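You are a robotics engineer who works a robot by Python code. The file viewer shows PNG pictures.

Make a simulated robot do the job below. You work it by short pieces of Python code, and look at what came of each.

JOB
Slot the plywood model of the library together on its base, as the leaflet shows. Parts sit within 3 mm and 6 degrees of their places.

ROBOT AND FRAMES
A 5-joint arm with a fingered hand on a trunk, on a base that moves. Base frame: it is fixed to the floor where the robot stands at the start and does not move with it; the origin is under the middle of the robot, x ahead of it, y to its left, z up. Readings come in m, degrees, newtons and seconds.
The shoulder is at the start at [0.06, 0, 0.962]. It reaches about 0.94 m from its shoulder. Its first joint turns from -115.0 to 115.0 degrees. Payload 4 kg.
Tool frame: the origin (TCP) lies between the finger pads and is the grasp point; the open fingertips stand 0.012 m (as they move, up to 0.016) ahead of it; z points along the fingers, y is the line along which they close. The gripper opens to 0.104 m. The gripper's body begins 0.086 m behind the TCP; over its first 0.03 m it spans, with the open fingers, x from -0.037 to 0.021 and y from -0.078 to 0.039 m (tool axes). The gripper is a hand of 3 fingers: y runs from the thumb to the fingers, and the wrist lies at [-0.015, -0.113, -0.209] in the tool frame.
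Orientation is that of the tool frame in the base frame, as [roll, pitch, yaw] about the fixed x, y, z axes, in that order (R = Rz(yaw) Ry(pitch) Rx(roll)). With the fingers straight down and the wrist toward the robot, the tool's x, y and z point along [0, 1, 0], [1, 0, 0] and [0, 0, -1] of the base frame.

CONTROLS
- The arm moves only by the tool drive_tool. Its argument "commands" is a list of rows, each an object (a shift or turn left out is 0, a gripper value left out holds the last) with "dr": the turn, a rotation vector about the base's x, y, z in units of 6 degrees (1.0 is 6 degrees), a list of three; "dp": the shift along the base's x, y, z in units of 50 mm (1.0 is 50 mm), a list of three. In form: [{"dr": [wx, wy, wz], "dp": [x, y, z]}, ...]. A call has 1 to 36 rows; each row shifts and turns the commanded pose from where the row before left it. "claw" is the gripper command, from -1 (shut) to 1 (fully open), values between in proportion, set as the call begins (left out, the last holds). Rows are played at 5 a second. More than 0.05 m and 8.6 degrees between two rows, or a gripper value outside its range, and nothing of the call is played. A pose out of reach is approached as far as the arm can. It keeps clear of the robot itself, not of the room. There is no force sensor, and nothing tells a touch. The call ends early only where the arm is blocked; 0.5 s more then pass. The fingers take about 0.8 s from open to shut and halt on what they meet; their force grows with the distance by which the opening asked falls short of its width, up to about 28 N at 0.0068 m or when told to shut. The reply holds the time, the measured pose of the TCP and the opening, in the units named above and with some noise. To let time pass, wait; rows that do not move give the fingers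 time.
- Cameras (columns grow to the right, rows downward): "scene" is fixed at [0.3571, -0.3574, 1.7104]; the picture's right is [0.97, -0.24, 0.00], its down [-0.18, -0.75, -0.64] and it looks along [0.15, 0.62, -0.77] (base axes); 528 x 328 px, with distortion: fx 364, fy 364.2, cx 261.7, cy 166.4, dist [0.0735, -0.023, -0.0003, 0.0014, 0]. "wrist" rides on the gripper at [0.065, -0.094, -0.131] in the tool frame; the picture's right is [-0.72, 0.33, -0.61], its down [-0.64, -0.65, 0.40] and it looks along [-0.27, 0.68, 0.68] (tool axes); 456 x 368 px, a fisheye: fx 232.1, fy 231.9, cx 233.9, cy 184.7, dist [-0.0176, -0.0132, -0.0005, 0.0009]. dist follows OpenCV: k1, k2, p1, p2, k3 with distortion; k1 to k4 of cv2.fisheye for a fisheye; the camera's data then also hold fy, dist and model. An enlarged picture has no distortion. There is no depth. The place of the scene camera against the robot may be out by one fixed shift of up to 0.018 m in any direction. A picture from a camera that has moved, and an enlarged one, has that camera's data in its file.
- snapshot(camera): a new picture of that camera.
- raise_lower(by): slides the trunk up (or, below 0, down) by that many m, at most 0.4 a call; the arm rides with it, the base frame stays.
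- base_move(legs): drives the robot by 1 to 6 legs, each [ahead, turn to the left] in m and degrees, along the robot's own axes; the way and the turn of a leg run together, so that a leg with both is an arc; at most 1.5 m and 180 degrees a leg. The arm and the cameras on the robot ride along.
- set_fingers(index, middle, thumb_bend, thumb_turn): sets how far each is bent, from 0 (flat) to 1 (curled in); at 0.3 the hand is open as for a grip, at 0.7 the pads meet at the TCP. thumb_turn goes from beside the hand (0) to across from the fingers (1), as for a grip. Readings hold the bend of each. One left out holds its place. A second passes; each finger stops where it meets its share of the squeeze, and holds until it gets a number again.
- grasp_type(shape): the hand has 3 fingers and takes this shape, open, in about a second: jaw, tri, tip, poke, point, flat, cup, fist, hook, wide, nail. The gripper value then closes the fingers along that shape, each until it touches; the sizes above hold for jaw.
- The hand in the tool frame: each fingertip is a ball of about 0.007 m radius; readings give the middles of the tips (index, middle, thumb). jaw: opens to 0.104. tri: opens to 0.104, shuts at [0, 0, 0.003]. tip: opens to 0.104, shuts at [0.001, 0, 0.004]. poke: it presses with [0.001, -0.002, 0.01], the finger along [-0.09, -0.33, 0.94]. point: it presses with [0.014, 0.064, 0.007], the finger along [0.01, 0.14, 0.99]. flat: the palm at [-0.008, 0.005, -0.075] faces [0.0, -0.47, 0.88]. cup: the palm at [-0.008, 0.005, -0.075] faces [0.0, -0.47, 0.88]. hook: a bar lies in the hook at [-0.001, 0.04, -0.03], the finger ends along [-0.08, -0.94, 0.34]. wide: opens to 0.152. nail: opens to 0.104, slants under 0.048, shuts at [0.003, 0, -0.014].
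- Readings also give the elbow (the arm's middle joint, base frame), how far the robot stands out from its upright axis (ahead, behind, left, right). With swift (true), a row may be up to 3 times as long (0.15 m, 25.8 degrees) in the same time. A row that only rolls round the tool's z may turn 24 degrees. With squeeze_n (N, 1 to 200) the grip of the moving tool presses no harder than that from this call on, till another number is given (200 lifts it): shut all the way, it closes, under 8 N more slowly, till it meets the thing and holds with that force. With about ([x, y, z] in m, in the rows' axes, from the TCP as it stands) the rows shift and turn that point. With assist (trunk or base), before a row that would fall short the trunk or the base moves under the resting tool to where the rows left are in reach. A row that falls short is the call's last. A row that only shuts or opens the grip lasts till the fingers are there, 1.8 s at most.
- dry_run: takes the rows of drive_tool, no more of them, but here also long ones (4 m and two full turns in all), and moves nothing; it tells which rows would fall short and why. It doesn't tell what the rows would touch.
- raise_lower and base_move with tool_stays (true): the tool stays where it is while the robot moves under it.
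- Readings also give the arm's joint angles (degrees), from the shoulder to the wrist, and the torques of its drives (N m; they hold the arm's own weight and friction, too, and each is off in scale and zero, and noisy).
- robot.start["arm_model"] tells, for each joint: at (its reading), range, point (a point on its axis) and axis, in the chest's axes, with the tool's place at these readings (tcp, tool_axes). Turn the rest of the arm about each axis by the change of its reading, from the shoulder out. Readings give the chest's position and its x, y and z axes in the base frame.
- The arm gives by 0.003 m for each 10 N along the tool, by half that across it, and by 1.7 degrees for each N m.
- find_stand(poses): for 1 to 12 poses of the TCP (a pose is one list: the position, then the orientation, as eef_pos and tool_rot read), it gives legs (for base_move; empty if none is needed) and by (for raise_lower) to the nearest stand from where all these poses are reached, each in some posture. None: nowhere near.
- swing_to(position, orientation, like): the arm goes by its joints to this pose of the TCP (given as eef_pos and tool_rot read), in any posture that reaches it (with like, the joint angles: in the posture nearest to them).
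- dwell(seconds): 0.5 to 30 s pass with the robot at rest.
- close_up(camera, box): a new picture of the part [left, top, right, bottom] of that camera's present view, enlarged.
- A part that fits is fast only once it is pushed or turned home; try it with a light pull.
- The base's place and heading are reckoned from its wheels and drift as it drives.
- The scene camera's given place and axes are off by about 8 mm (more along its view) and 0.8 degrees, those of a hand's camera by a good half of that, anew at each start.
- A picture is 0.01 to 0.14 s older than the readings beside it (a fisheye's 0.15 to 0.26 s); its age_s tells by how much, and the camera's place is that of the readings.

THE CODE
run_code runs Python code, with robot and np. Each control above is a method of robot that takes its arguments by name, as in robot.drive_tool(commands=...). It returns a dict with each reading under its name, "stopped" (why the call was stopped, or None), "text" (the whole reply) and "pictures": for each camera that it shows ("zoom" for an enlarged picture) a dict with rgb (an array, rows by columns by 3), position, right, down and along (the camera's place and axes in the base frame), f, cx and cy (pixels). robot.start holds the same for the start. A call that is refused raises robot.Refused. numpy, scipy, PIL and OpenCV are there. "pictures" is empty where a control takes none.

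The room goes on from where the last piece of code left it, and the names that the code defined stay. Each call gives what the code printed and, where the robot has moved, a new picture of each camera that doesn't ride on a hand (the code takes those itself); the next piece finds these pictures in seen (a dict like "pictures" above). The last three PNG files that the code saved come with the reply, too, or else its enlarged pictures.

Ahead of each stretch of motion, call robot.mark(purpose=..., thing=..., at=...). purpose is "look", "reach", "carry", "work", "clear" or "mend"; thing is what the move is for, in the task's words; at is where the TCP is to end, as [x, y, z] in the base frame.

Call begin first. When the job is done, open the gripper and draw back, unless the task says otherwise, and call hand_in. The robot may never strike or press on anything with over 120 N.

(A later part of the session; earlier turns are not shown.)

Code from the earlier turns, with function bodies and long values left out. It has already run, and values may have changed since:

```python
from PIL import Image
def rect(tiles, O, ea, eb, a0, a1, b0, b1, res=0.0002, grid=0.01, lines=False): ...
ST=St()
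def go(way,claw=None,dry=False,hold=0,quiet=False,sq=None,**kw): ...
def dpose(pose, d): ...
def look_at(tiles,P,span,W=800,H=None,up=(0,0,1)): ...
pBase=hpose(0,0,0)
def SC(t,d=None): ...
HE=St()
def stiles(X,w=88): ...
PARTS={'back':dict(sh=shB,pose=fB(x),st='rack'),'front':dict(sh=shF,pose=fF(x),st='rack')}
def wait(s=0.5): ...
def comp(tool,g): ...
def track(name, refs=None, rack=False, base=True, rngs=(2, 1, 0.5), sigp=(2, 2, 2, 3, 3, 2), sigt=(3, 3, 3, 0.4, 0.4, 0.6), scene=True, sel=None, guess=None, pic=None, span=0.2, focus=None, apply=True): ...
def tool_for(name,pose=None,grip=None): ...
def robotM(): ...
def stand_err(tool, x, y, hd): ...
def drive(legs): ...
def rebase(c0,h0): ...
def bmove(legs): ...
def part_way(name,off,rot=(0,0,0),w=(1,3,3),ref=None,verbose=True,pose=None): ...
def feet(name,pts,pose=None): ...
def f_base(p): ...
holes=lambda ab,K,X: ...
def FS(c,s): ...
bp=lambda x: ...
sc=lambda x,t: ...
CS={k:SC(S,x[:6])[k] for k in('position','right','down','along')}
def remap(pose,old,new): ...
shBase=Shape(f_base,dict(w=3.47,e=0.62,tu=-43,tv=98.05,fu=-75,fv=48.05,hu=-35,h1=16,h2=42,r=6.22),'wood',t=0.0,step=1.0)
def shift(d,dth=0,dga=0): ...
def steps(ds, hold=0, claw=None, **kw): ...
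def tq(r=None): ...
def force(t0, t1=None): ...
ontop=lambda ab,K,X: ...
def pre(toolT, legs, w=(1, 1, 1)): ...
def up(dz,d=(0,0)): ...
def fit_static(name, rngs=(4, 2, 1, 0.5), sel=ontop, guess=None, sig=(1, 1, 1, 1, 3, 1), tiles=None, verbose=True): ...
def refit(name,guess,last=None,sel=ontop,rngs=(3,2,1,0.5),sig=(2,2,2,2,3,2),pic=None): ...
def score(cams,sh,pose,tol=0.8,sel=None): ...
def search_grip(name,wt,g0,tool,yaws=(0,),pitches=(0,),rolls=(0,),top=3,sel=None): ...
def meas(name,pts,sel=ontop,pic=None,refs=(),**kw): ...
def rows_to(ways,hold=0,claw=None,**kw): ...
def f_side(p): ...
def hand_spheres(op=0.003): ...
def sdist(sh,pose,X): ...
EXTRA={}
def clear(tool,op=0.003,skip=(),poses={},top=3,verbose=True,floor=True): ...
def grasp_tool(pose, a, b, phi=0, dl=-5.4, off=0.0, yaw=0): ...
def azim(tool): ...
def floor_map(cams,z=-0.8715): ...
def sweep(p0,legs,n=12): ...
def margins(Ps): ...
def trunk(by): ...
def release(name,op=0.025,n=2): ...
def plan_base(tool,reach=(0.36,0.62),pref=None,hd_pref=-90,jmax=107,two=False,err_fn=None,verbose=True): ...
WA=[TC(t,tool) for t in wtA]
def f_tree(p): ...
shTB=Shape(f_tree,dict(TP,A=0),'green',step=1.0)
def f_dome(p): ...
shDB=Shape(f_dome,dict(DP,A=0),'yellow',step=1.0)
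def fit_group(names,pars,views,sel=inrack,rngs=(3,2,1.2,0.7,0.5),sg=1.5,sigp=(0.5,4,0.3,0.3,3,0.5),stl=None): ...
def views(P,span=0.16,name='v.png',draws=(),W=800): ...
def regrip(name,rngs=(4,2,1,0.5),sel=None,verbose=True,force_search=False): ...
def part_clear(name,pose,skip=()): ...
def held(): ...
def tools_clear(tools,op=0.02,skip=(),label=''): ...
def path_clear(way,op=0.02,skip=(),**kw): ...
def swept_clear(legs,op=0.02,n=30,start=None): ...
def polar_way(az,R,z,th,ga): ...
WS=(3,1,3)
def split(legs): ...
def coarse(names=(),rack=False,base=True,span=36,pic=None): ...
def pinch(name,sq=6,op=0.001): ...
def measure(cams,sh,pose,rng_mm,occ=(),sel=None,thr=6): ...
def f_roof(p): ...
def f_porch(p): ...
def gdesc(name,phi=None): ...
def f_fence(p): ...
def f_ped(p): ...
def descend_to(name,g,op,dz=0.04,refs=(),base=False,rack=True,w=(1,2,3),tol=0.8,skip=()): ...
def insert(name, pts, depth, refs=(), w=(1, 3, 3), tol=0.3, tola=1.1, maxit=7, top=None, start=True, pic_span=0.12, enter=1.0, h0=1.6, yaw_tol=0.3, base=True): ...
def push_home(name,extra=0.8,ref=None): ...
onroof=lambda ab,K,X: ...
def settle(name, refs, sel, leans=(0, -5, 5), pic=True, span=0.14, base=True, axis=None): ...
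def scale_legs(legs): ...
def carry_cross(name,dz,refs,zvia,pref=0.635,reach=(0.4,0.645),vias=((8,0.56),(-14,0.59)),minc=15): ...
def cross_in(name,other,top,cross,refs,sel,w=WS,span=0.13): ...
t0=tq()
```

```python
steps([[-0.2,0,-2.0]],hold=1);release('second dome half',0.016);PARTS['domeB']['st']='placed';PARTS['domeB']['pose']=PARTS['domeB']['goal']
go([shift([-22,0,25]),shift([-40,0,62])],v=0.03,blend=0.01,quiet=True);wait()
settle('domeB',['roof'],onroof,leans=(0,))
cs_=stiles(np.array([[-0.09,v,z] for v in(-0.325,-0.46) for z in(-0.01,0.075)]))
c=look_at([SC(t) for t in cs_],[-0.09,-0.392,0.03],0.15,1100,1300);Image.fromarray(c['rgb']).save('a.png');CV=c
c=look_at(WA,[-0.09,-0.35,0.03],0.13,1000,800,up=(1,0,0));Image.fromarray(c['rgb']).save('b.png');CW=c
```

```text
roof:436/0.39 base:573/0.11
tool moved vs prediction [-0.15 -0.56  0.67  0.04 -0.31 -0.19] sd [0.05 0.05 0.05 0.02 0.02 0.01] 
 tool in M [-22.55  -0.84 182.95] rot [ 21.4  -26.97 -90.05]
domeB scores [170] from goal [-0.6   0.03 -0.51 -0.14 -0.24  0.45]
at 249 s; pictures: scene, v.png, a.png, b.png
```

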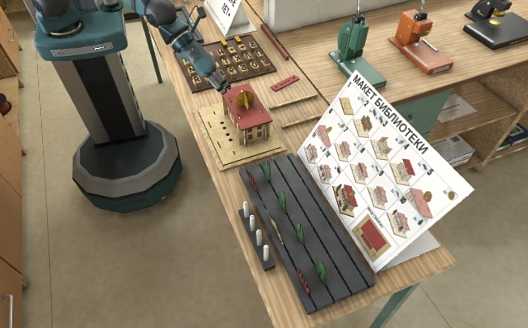

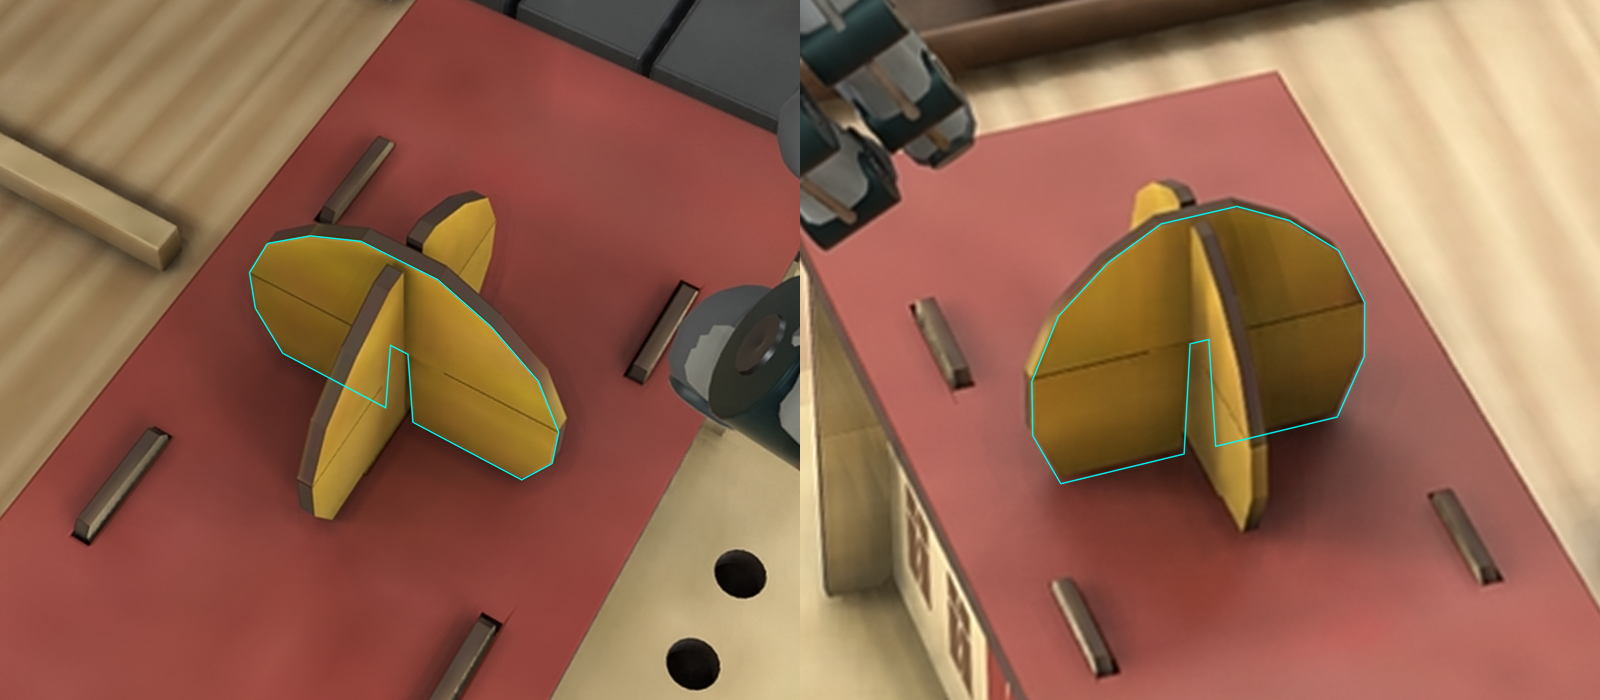

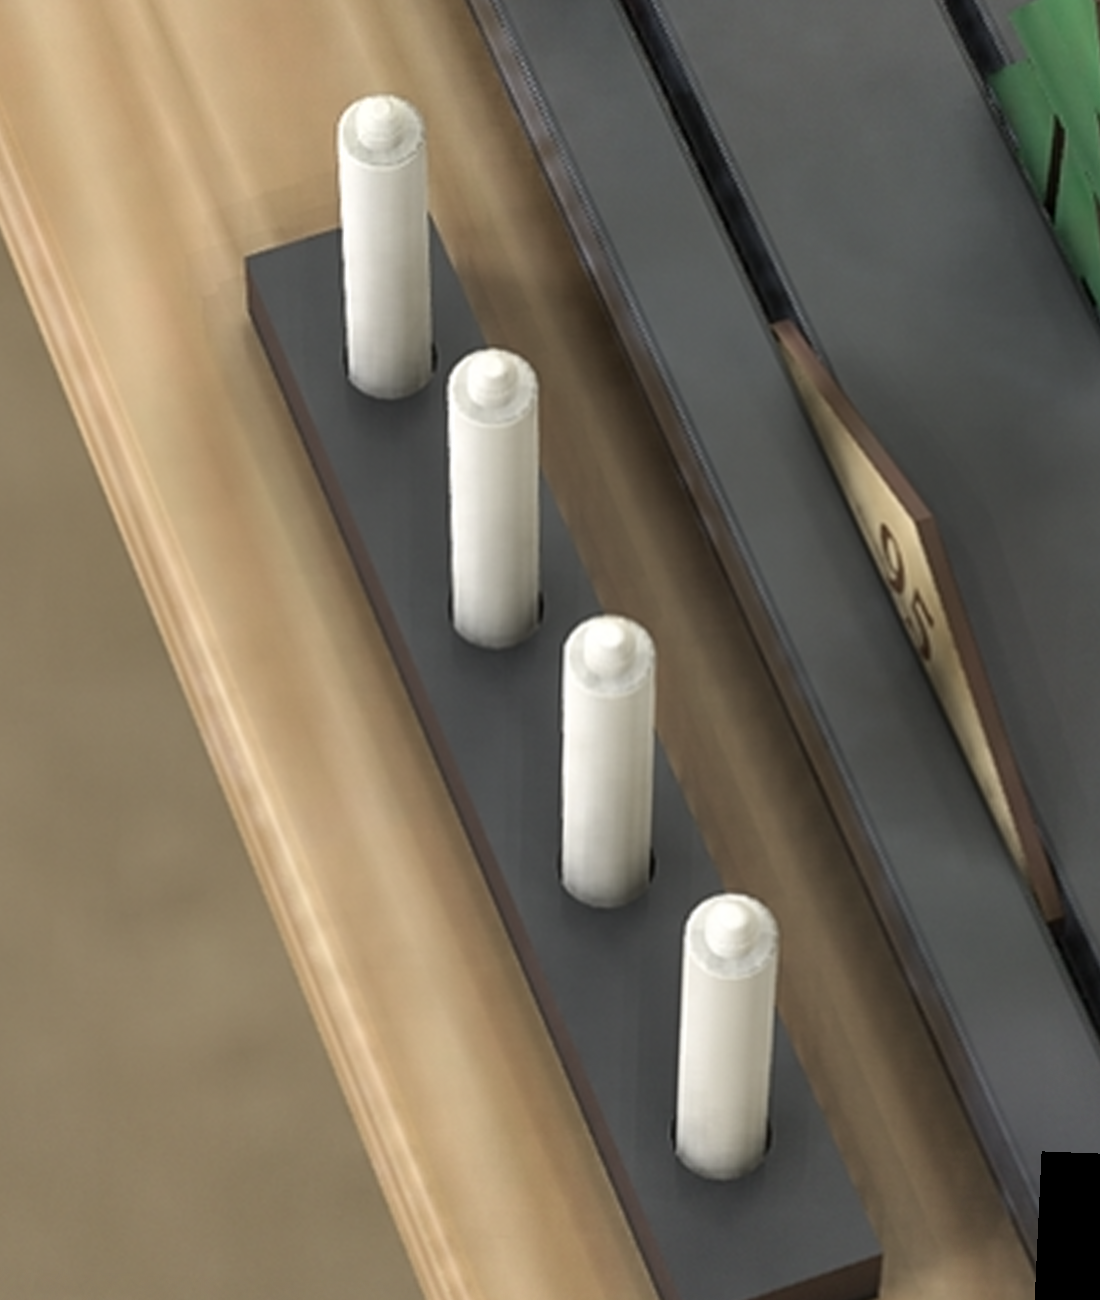

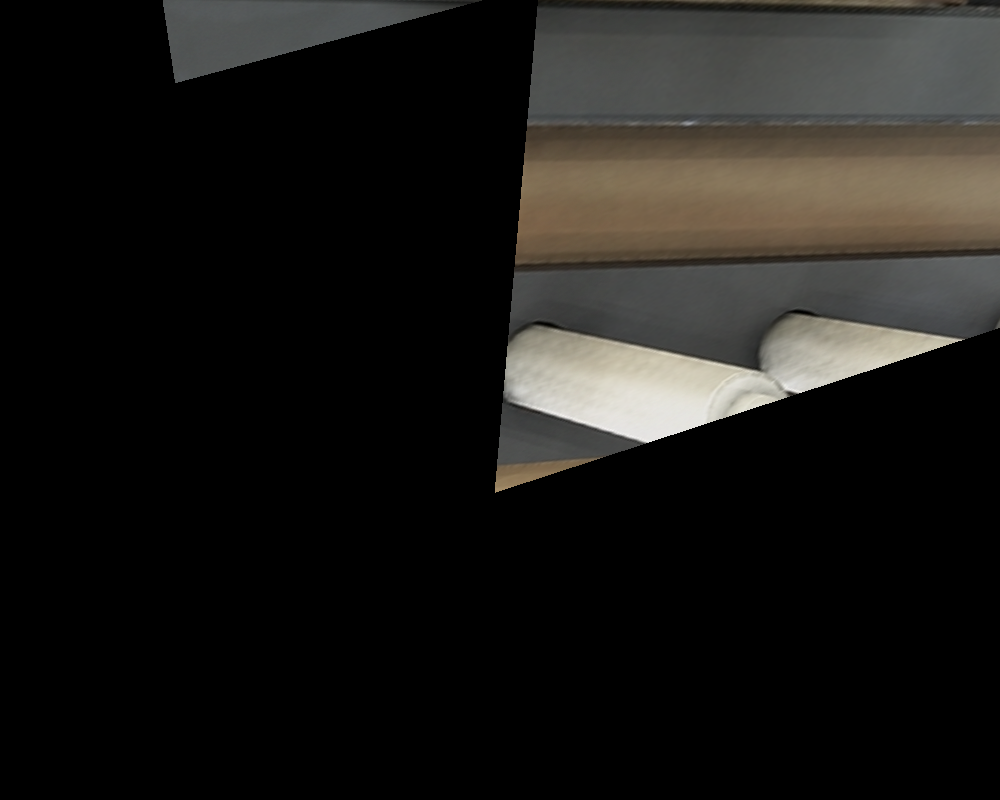

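```python
import inspect, types
fn=[(k,v) for k,v in globals().items() if isinstance(v,types.FunctionType)]
def sig_(v):
    s=inspect.signature(v); out=[]
    for n,p in s.parameters.items():
        if p.default is inspect._empty: out.append(('**' if p.kind==p.VAR_KEYWORD else '')+n)
        else:
            d=repr(p.default); out.append(n+'='+(d if len(d)<32 else '..'))
    return ', '.join(out)
print('; '.join(k+'('+sig_(v)+')' for k,v in fn))
print({k:type(v).__name__ for k,v in vars(ST).items()})
print(EXTRA)
import linecache
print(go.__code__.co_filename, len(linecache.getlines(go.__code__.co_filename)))
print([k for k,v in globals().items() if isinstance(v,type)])
```

```text
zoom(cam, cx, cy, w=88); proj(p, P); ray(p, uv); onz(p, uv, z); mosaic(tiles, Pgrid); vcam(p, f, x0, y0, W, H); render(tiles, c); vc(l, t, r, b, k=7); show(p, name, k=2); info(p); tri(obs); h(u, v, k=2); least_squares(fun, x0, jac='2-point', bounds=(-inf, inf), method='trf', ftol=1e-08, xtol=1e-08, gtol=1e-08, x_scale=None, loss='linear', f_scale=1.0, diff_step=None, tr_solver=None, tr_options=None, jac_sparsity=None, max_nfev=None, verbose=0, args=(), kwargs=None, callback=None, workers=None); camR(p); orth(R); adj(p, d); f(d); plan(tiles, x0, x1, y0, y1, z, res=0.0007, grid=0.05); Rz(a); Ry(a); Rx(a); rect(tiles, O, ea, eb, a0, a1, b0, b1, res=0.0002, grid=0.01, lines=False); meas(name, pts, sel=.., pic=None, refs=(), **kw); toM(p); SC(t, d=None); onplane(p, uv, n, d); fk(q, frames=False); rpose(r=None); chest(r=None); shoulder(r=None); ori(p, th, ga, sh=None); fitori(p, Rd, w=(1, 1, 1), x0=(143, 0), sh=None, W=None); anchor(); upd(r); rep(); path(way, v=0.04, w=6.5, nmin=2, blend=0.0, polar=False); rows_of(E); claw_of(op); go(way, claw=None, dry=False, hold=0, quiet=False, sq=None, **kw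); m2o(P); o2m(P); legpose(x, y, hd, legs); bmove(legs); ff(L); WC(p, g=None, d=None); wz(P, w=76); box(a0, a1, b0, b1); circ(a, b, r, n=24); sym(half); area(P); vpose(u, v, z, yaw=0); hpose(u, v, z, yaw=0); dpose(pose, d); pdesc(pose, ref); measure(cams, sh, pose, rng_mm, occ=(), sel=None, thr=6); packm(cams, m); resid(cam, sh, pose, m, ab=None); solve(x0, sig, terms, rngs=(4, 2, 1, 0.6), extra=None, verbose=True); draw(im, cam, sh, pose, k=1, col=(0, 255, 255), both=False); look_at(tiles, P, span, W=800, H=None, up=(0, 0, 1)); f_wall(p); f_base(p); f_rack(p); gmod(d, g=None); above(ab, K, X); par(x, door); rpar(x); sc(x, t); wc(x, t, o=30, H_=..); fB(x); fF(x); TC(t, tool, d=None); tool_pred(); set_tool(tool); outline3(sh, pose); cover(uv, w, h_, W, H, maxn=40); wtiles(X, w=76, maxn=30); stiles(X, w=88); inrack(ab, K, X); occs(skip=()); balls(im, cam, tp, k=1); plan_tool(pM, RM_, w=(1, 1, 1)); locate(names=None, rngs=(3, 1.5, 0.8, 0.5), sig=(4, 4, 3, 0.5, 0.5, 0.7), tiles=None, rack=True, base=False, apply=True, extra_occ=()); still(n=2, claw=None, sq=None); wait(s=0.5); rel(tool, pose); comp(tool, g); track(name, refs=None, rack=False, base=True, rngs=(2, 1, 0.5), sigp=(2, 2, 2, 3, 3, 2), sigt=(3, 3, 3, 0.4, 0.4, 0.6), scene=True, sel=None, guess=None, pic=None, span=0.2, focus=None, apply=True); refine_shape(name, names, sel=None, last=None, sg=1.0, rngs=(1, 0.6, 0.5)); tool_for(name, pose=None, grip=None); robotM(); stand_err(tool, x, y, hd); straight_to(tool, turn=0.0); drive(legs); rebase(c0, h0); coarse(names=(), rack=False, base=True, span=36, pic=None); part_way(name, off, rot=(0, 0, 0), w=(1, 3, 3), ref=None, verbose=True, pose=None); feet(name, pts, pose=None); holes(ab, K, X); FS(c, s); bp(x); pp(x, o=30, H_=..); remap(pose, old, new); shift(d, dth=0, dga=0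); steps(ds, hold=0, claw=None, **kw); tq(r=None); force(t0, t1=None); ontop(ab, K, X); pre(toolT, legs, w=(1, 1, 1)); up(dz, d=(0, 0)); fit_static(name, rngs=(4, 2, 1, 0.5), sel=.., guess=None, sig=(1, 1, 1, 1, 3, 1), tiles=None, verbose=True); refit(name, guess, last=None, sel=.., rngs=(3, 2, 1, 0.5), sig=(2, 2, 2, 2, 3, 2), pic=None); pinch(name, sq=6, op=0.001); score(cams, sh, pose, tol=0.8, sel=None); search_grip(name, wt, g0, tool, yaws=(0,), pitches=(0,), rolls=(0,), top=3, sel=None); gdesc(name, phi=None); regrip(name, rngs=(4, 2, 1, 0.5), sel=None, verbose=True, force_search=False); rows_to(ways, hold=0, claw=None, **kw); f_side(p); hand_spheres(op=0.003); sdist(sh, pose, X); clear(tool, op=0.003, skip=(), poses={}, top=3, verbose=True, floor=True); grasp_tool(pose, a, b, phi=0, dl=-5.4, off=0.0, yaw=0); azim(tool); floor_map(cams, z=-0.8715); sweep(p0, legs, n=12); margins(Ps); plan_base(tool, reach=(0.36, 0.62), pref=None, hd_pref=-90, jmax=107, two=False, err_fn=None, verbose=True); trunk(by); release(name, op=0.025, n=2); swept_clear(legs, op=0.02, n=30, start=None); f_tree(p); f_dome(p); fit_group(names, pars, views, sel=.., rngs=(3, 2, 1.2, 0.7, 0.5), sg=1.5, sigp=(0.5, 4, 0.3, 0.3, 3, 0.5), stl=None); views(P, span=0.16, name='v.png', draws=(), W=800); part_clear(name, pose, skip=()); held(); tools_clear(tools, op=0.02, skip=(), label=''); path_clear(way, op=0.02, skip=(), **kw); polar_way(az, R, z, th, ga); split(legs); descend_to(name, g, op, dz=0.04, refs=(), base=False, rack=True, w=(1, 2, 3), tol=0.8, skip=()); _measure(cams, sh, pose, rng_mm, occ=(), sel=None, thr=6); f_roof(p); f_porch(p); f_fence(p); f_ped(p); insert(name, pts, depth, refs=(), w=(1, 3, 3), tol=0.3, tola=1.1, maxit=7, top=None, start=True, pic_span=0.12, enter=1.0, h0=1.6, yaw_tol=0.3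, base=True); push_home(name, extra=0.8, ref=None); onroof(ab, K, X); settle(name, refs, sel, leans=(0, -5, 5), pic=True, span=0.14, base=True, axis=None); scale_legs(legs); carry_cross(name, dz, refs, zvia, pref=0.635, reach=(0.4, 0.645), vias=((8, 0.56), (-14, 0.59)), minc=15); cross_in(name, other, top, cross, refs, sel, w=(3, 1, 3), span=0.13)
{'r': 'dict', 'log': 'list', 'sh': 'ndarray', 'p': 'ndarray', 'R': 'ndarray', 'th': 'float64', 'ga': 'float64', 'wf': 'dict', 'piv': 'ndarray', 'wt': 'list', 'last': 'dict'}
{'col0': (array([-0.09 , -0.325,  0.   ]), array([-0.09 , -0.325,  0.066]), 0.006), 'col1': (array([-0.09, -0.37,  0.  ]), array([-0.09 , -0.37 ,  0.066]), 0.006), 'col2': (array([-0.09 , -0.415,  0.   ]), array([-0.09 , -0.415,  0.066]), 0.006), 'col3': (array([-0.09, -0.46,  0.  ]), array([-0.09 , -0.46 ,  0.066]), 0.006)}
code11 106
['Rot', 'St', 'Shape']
at 249 s; pictures: none, as the robot has not moved
```

```python
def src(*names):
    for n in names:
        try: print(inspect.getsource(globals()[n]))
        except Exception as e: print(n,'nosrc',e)
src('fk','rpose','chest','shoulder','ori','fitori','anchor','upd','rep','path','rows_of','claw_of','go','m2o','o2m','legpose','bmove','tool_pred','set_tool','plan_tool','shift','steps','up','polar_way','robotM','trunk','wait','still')
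```

```text
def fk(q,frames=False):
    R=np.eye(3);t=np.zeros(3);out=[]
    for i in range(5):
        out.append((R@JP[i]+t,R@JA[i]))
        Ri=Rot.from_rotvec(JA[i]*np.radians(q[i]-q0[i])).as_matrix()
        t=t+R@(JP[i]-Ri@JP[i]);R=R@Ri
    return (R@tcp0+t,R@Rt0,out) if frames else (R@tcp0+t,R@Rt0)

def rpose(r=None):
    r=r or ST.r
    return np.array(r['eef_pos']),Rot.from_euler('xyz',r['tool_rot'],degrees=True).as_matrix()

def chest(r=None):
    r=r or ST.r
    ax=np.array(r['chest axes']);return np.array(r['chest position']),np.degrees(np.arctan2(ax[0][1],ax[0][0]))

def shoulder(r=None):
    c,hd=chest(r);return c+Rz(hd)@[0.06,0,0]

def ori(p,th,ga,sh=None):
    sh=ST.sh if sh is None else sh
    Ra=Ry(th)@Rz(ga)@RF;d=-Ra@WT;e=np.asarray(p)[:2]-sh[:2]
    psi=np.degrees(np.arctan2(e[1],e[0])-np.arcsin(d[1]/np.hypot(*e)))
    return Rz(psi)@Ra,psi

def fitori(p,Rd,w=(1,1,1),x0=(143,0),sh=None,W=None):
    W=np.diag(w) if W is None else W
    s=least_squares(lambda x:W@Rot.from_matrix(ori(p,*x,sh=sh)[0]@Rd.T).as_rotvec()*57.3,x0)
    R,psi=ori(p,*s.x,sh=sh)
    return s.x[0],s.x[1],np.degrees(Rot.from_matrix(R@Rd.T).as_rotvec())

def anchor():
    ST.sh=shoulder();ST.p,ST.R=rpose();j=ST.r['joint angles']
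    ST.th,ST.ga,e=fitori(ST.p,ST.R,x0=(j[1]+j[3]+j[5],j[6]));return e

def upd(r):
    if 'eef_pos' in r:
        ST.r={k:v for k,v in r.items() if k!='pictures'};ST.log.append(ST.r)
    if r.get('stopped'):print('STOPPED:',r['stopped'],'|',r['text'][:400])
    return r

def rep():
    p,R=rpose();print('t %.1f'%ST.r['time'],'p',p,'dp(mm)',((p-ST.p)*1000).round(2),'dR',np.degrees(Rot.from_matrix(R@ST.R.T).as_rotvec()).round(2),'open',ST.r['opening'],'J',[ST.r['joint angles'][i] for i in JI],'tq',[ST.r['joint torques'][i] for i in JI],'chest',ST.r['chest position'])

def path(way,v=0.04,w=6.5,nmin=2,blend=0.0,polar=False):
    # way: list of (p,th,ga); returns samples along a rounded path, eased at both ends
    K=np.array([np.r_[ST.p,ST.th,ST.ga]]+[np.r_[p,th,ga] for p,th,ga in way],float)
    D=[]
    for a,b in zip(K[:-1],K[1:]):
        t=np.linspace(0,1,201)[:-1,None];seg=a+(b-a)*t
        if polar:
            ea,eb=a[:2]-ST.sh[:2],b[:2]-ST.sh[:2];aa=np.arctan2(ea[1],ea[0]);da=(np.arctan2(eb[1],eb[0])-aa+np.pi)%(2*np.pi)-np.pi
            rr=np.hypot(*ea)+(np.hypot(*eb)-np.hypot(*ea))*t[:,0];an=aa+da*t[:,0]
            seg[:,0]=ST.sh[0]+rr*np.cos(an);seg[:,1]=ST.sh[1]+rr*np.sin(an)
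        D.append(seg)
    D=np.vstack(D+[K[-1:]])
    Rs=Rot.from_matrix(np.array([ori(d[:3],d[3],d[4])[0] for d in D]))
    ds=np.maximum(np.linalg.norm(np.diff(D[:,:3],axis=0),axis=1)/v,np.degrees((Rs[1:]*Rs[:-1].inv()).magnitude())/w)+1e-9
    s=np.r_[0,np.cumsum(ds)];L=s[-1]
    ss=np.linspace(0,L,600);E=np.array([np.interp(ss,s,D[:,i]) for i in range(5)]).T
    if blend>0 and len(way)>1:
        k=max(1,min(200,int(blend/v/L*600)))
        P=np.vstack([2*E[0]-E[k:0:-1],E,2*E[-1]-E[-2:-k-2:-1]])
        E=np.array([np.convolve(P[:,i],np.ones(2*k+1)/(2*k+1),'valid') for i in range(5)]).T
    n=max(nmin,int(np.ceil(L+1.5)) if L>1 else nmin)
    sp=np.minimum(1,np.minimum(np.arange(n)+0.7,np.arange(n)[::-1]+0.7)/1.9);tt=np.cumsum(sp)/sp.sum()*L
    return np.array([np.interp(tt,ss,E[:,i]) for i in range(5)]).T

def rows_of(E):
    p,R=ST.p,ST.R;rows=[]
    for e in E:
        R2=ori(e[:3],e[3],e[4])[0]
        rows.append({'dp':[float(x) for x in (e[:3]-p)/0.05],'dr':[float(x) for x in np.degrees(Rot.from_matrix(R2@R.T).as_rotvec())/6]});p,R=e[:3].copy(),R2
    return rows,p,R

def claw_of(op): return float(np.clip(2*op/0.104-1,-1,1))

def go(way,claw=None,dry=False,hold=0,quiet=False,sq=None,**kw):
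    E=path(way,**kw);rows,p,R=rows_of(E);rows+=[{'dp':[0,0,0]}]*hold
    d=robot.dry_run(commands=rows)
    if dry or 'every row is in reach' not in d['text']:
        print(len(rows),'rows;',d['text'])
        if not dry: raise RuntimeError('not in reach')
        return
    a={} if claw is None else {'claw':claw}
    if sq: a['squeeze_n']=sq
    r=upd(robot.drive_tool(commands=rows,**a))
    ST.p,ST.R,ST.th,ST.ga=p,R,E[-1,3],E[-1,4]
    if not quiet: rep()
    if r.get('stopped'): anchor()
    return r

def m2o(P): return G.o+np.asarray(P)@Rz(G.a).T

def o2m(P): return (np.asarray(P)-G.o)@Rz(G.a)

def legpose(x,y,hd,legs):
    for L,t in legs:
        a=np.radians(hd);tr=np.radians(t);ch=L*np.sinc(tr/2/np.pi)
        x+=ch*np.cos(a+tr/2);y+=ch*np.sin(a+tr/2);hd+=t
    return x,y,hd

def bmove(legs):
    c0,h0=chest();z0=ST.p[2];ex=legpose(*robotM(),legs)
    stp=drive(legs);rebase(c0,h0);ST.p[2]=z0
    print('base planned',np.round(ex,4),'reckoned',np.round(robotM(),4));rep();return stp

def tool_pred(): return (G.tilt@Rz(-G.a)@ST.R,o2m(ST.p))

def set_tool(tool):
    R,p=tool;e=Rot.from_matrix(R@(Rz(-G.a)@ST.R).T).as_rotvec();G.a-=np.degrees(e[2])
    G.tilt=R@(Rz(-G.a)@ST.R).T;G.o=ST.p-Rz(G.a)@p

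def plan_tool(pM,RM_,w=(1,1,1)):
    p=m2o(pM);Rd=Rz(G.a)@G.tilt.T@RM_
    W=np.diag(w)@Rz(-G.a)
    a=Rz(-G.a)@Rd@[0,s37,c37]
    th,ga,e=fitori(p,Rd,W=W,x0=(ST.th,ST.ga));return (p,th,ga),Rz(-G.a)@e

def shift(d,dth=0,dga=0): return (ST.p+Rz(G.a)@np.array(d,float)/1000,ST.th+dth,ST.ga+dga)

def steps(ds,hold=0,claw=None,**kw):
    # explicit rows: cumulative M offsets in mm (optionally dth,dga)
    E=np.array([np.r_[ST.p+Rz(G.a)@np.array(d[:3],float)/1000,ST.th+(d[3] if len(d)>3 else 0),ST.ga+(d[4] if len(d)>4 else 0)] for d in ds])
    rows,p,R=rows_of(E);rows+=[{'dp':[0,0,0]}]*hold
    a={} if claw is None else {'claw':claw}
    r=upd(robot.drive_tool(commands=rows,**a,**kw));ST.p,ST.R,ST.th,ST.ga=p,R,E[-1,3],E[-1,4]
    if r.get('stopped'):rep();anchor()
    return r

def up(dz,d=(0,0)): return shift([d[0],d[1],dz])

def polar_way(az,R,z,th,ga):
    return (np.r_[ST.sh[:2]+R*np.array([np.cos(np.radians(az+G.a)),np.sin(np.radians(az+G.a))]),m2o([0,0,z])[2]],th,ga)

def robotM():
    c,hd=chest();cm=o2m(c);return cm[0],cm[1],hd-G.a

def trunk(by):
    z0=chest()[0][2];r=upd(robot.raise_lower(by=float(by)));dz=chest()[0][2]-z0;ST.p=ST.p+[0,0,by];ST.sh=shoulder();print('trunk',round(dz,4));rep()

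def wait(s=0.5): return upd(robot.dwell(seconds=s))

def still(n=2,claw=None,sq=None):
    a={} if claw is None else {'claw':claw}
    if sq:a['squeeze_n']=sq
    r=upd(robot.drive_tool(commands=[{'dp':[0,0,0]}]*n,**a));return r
at 249 s; pictures: none, as the robot has not moved
```

View /tmp

```text
4.0K	/tmp
```

```python
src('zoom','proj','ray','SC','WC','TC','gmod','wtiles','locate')
sp=robot.snapshot(camera='scene')['pictures']['scene'];wp=robot.snapshot(camera='wrist')['pictures']['wrist']
Image.fromarray(sp['rgb']).resize((1584,984),Image.LANCZOS).save('s.png');Image.fromarray(wp['rgb']).resize((912,736),Image.LANCZOS).save('w.png')
print(pBase, shBase.par, HE if 'HE' in globals() else None, CS)
```

```text
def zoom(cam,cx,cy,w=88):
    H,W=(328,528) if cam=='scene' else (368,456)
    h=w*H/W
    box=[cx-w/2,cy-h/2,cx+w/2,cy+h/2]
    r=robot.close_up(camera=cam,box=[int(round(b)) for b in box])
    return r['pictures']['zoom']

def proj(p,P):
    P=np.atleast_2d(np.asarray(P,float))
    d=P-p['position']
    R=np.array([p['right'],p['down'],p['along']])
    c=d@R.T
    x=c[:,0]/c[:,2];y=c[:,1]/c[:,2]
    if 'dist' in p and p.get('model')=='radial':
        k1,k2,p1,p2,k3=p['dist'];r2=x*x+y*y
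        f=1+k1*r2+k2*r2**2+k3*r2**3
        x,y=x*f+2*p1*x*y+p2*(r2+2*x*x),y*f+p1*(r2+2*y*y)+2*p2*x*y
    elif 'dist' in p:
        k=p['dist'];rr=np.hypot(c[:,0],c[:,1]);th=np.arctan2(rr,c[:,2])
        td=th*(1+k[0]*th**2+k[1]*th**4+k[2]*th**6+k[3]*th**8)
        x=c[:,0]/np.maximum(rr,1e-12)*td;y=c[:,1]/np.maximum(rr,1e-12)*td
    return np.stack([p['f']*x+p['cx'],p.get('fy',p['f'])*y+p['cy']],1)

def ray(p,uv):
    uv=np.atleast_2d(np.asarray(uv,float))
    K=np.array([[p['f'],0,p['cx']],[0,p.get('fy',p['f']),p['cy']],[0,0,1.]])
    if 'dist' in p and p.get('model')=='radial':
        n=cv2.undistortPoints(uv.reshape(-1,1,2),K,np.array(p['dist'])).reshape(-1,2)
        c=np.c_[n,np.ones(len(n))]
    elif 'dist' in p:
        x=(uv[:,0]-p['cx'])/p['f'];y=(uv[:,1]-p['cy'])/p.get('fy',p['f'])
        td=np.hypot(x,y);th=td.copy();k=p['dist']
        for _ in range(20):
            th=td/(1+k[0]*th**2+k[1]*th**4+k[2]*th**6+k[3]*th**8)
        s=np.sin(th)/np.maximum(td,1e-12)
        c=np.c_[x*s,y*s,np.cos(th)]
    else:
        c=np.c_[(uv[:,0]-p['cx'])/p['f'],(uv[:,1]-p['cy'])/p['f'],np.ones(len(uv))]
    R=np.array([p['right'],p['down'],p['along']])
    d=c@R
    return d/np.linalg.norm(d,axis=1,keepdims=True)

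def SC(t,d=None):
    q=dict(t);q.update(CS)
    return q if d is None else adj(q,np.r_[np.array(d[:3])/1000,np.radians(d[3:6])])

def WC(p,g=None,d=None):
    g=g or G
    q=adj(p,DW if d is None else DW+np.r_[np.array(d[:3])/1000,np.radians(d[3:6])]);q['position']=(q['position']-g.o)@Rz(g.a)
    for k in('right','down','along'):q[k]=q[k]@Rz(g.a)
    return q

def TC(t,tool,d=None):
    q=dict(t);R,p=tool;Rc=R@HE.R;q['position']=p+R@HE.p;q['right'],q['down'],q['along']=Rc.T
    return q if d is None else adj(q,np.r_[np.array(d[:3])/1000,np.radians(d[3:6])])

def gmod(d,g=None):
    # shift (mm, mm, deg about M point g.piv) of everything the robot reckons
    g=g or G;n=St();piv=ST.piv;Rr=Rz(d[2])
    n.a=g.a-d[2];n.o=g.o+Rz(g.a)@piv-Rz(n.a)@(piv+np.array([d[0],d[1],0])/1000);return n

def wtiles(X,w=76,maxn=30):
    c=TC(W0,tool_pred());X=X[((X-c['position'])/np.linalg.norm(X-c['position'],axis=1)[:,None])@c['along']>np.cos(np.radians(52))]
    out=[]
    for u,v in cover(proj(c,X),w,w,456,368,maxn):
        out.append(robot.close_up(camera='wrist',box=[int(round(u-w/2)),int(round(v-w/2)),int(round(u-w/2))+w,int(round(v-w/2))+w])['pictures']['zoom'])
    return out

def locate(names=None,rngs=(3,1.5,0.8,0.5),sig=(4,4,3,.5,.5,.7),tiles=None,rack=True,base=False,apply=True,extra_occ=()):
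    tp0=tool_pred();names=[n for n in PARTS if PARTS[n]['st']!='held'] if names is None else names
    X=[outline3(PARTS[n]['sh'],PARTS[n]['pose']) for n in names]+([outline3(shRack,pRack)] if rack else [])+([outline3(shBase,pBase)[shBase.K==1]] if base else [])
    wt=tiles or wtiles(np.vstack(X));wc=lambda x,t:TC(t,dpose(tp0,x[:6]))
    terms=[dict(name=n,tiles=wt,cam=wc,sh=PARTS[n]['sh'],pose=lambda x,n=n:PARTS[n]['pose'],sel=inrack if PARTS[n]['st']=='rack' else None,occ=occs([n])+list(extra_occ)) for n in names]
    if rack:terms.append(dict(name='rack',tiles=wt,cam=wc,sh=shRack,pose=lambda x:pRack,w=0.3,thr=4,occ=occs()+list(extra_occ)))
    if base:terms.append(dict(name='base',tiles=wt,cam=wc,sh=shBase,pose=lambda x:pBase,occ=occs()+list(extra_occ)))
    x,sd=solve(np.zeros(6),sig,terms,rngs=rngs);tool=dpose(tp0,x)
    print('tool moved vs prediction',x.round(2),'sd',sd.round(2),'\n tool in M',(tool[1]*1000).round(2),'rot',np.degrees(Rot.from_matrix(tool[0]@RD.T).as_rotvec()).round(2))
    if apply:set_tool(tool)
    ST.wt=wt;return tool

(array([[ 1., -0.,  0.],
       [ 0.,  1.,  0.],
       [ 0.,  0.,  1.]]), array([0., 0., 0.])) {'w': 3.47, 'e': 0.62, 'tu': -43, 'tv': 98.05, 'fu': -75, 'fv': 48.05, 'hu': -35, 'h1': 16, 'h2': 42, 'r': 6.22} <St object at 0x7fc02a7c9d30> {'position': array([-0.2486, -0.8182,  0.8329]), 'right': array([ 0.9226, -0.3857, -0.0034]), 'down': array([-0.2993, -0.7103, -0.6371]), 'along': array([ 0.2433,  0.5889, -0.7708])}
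at 249 s; pictures: s.png, w.png
```

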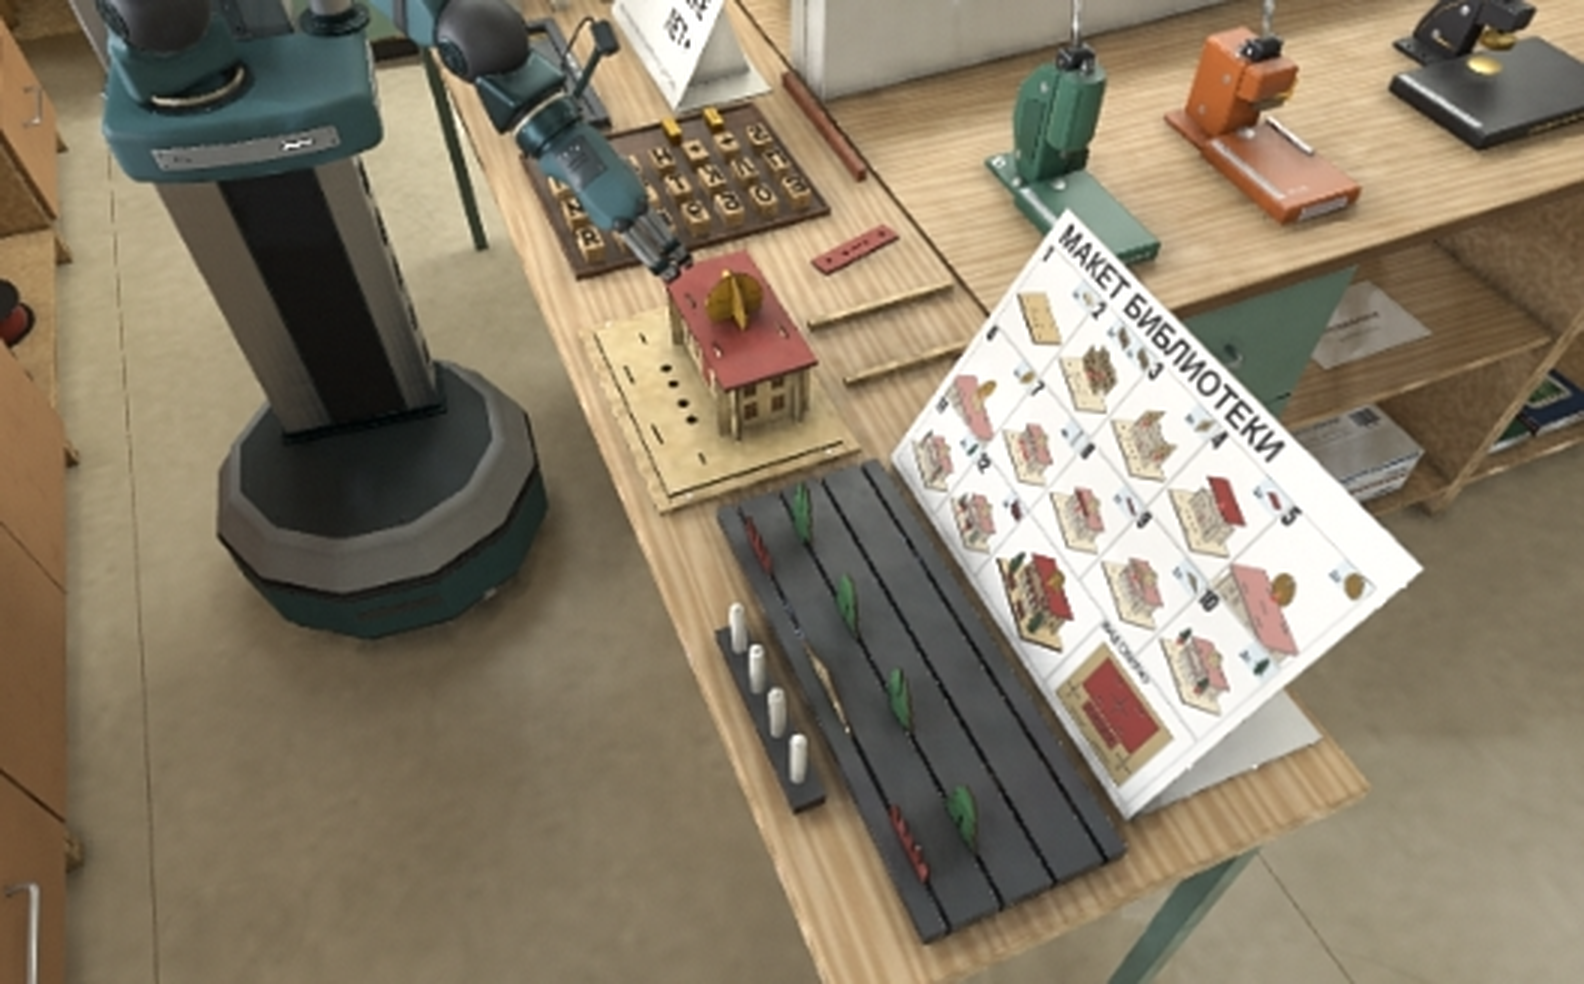

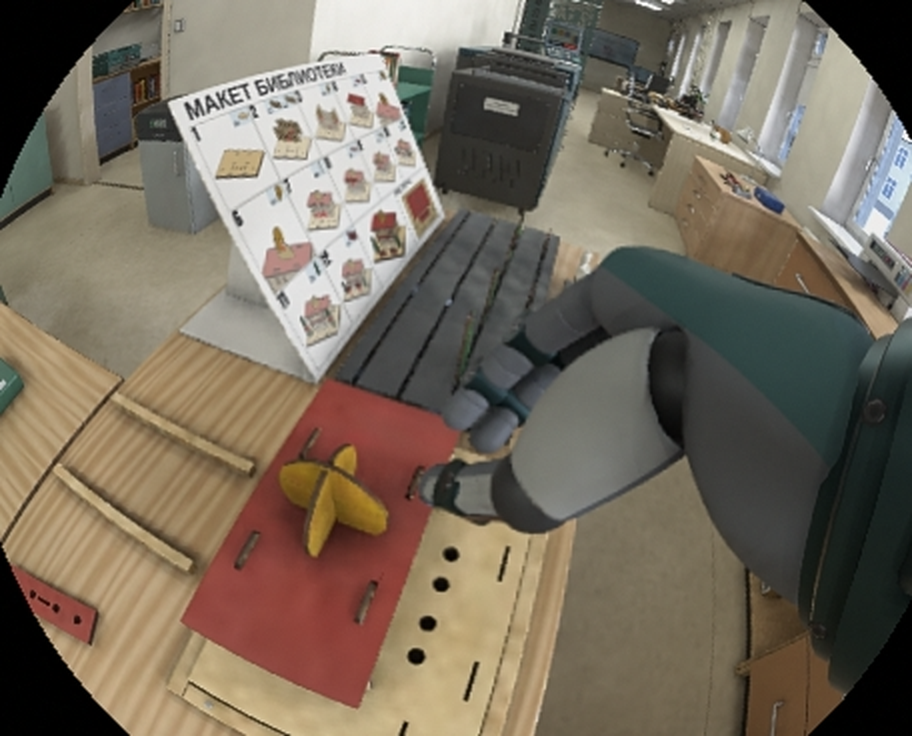

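```python
nL=np.array([0.555,0,1.0]);nL/=np.linalg.norm(nL)
O=np.array([0.1404,-0.167,-0.010])
g=np.array([O+a*np.array([0,-1,0])+b*nL for a in np.linspace(0,0.42,30) for b in np.linspace(0,0.2,14)])
tl=[SC(t) for t in stiles(g)]
im=rect(tl,O,[0,-1,0],nL,0,0.42,0,0.2,res=0.00025,grid=0)
Image.fromarray(im).save('leaf.png')
X=np.array([[-0.09,v,z] for v in np.linspace(-0.49,-0.30,8) for z in (-0.01,0.03,0.07)])
tlc=[SC(t) for t in stiles(X)]
c=look_at(tlc,[-0.09,-0.392,0.025],0.13,900,1400);Image.fromarray(c['rgb']).save('cols.png');CV2=c
```

```text
at 249 s; pictures: leaf.png, cols.png
```

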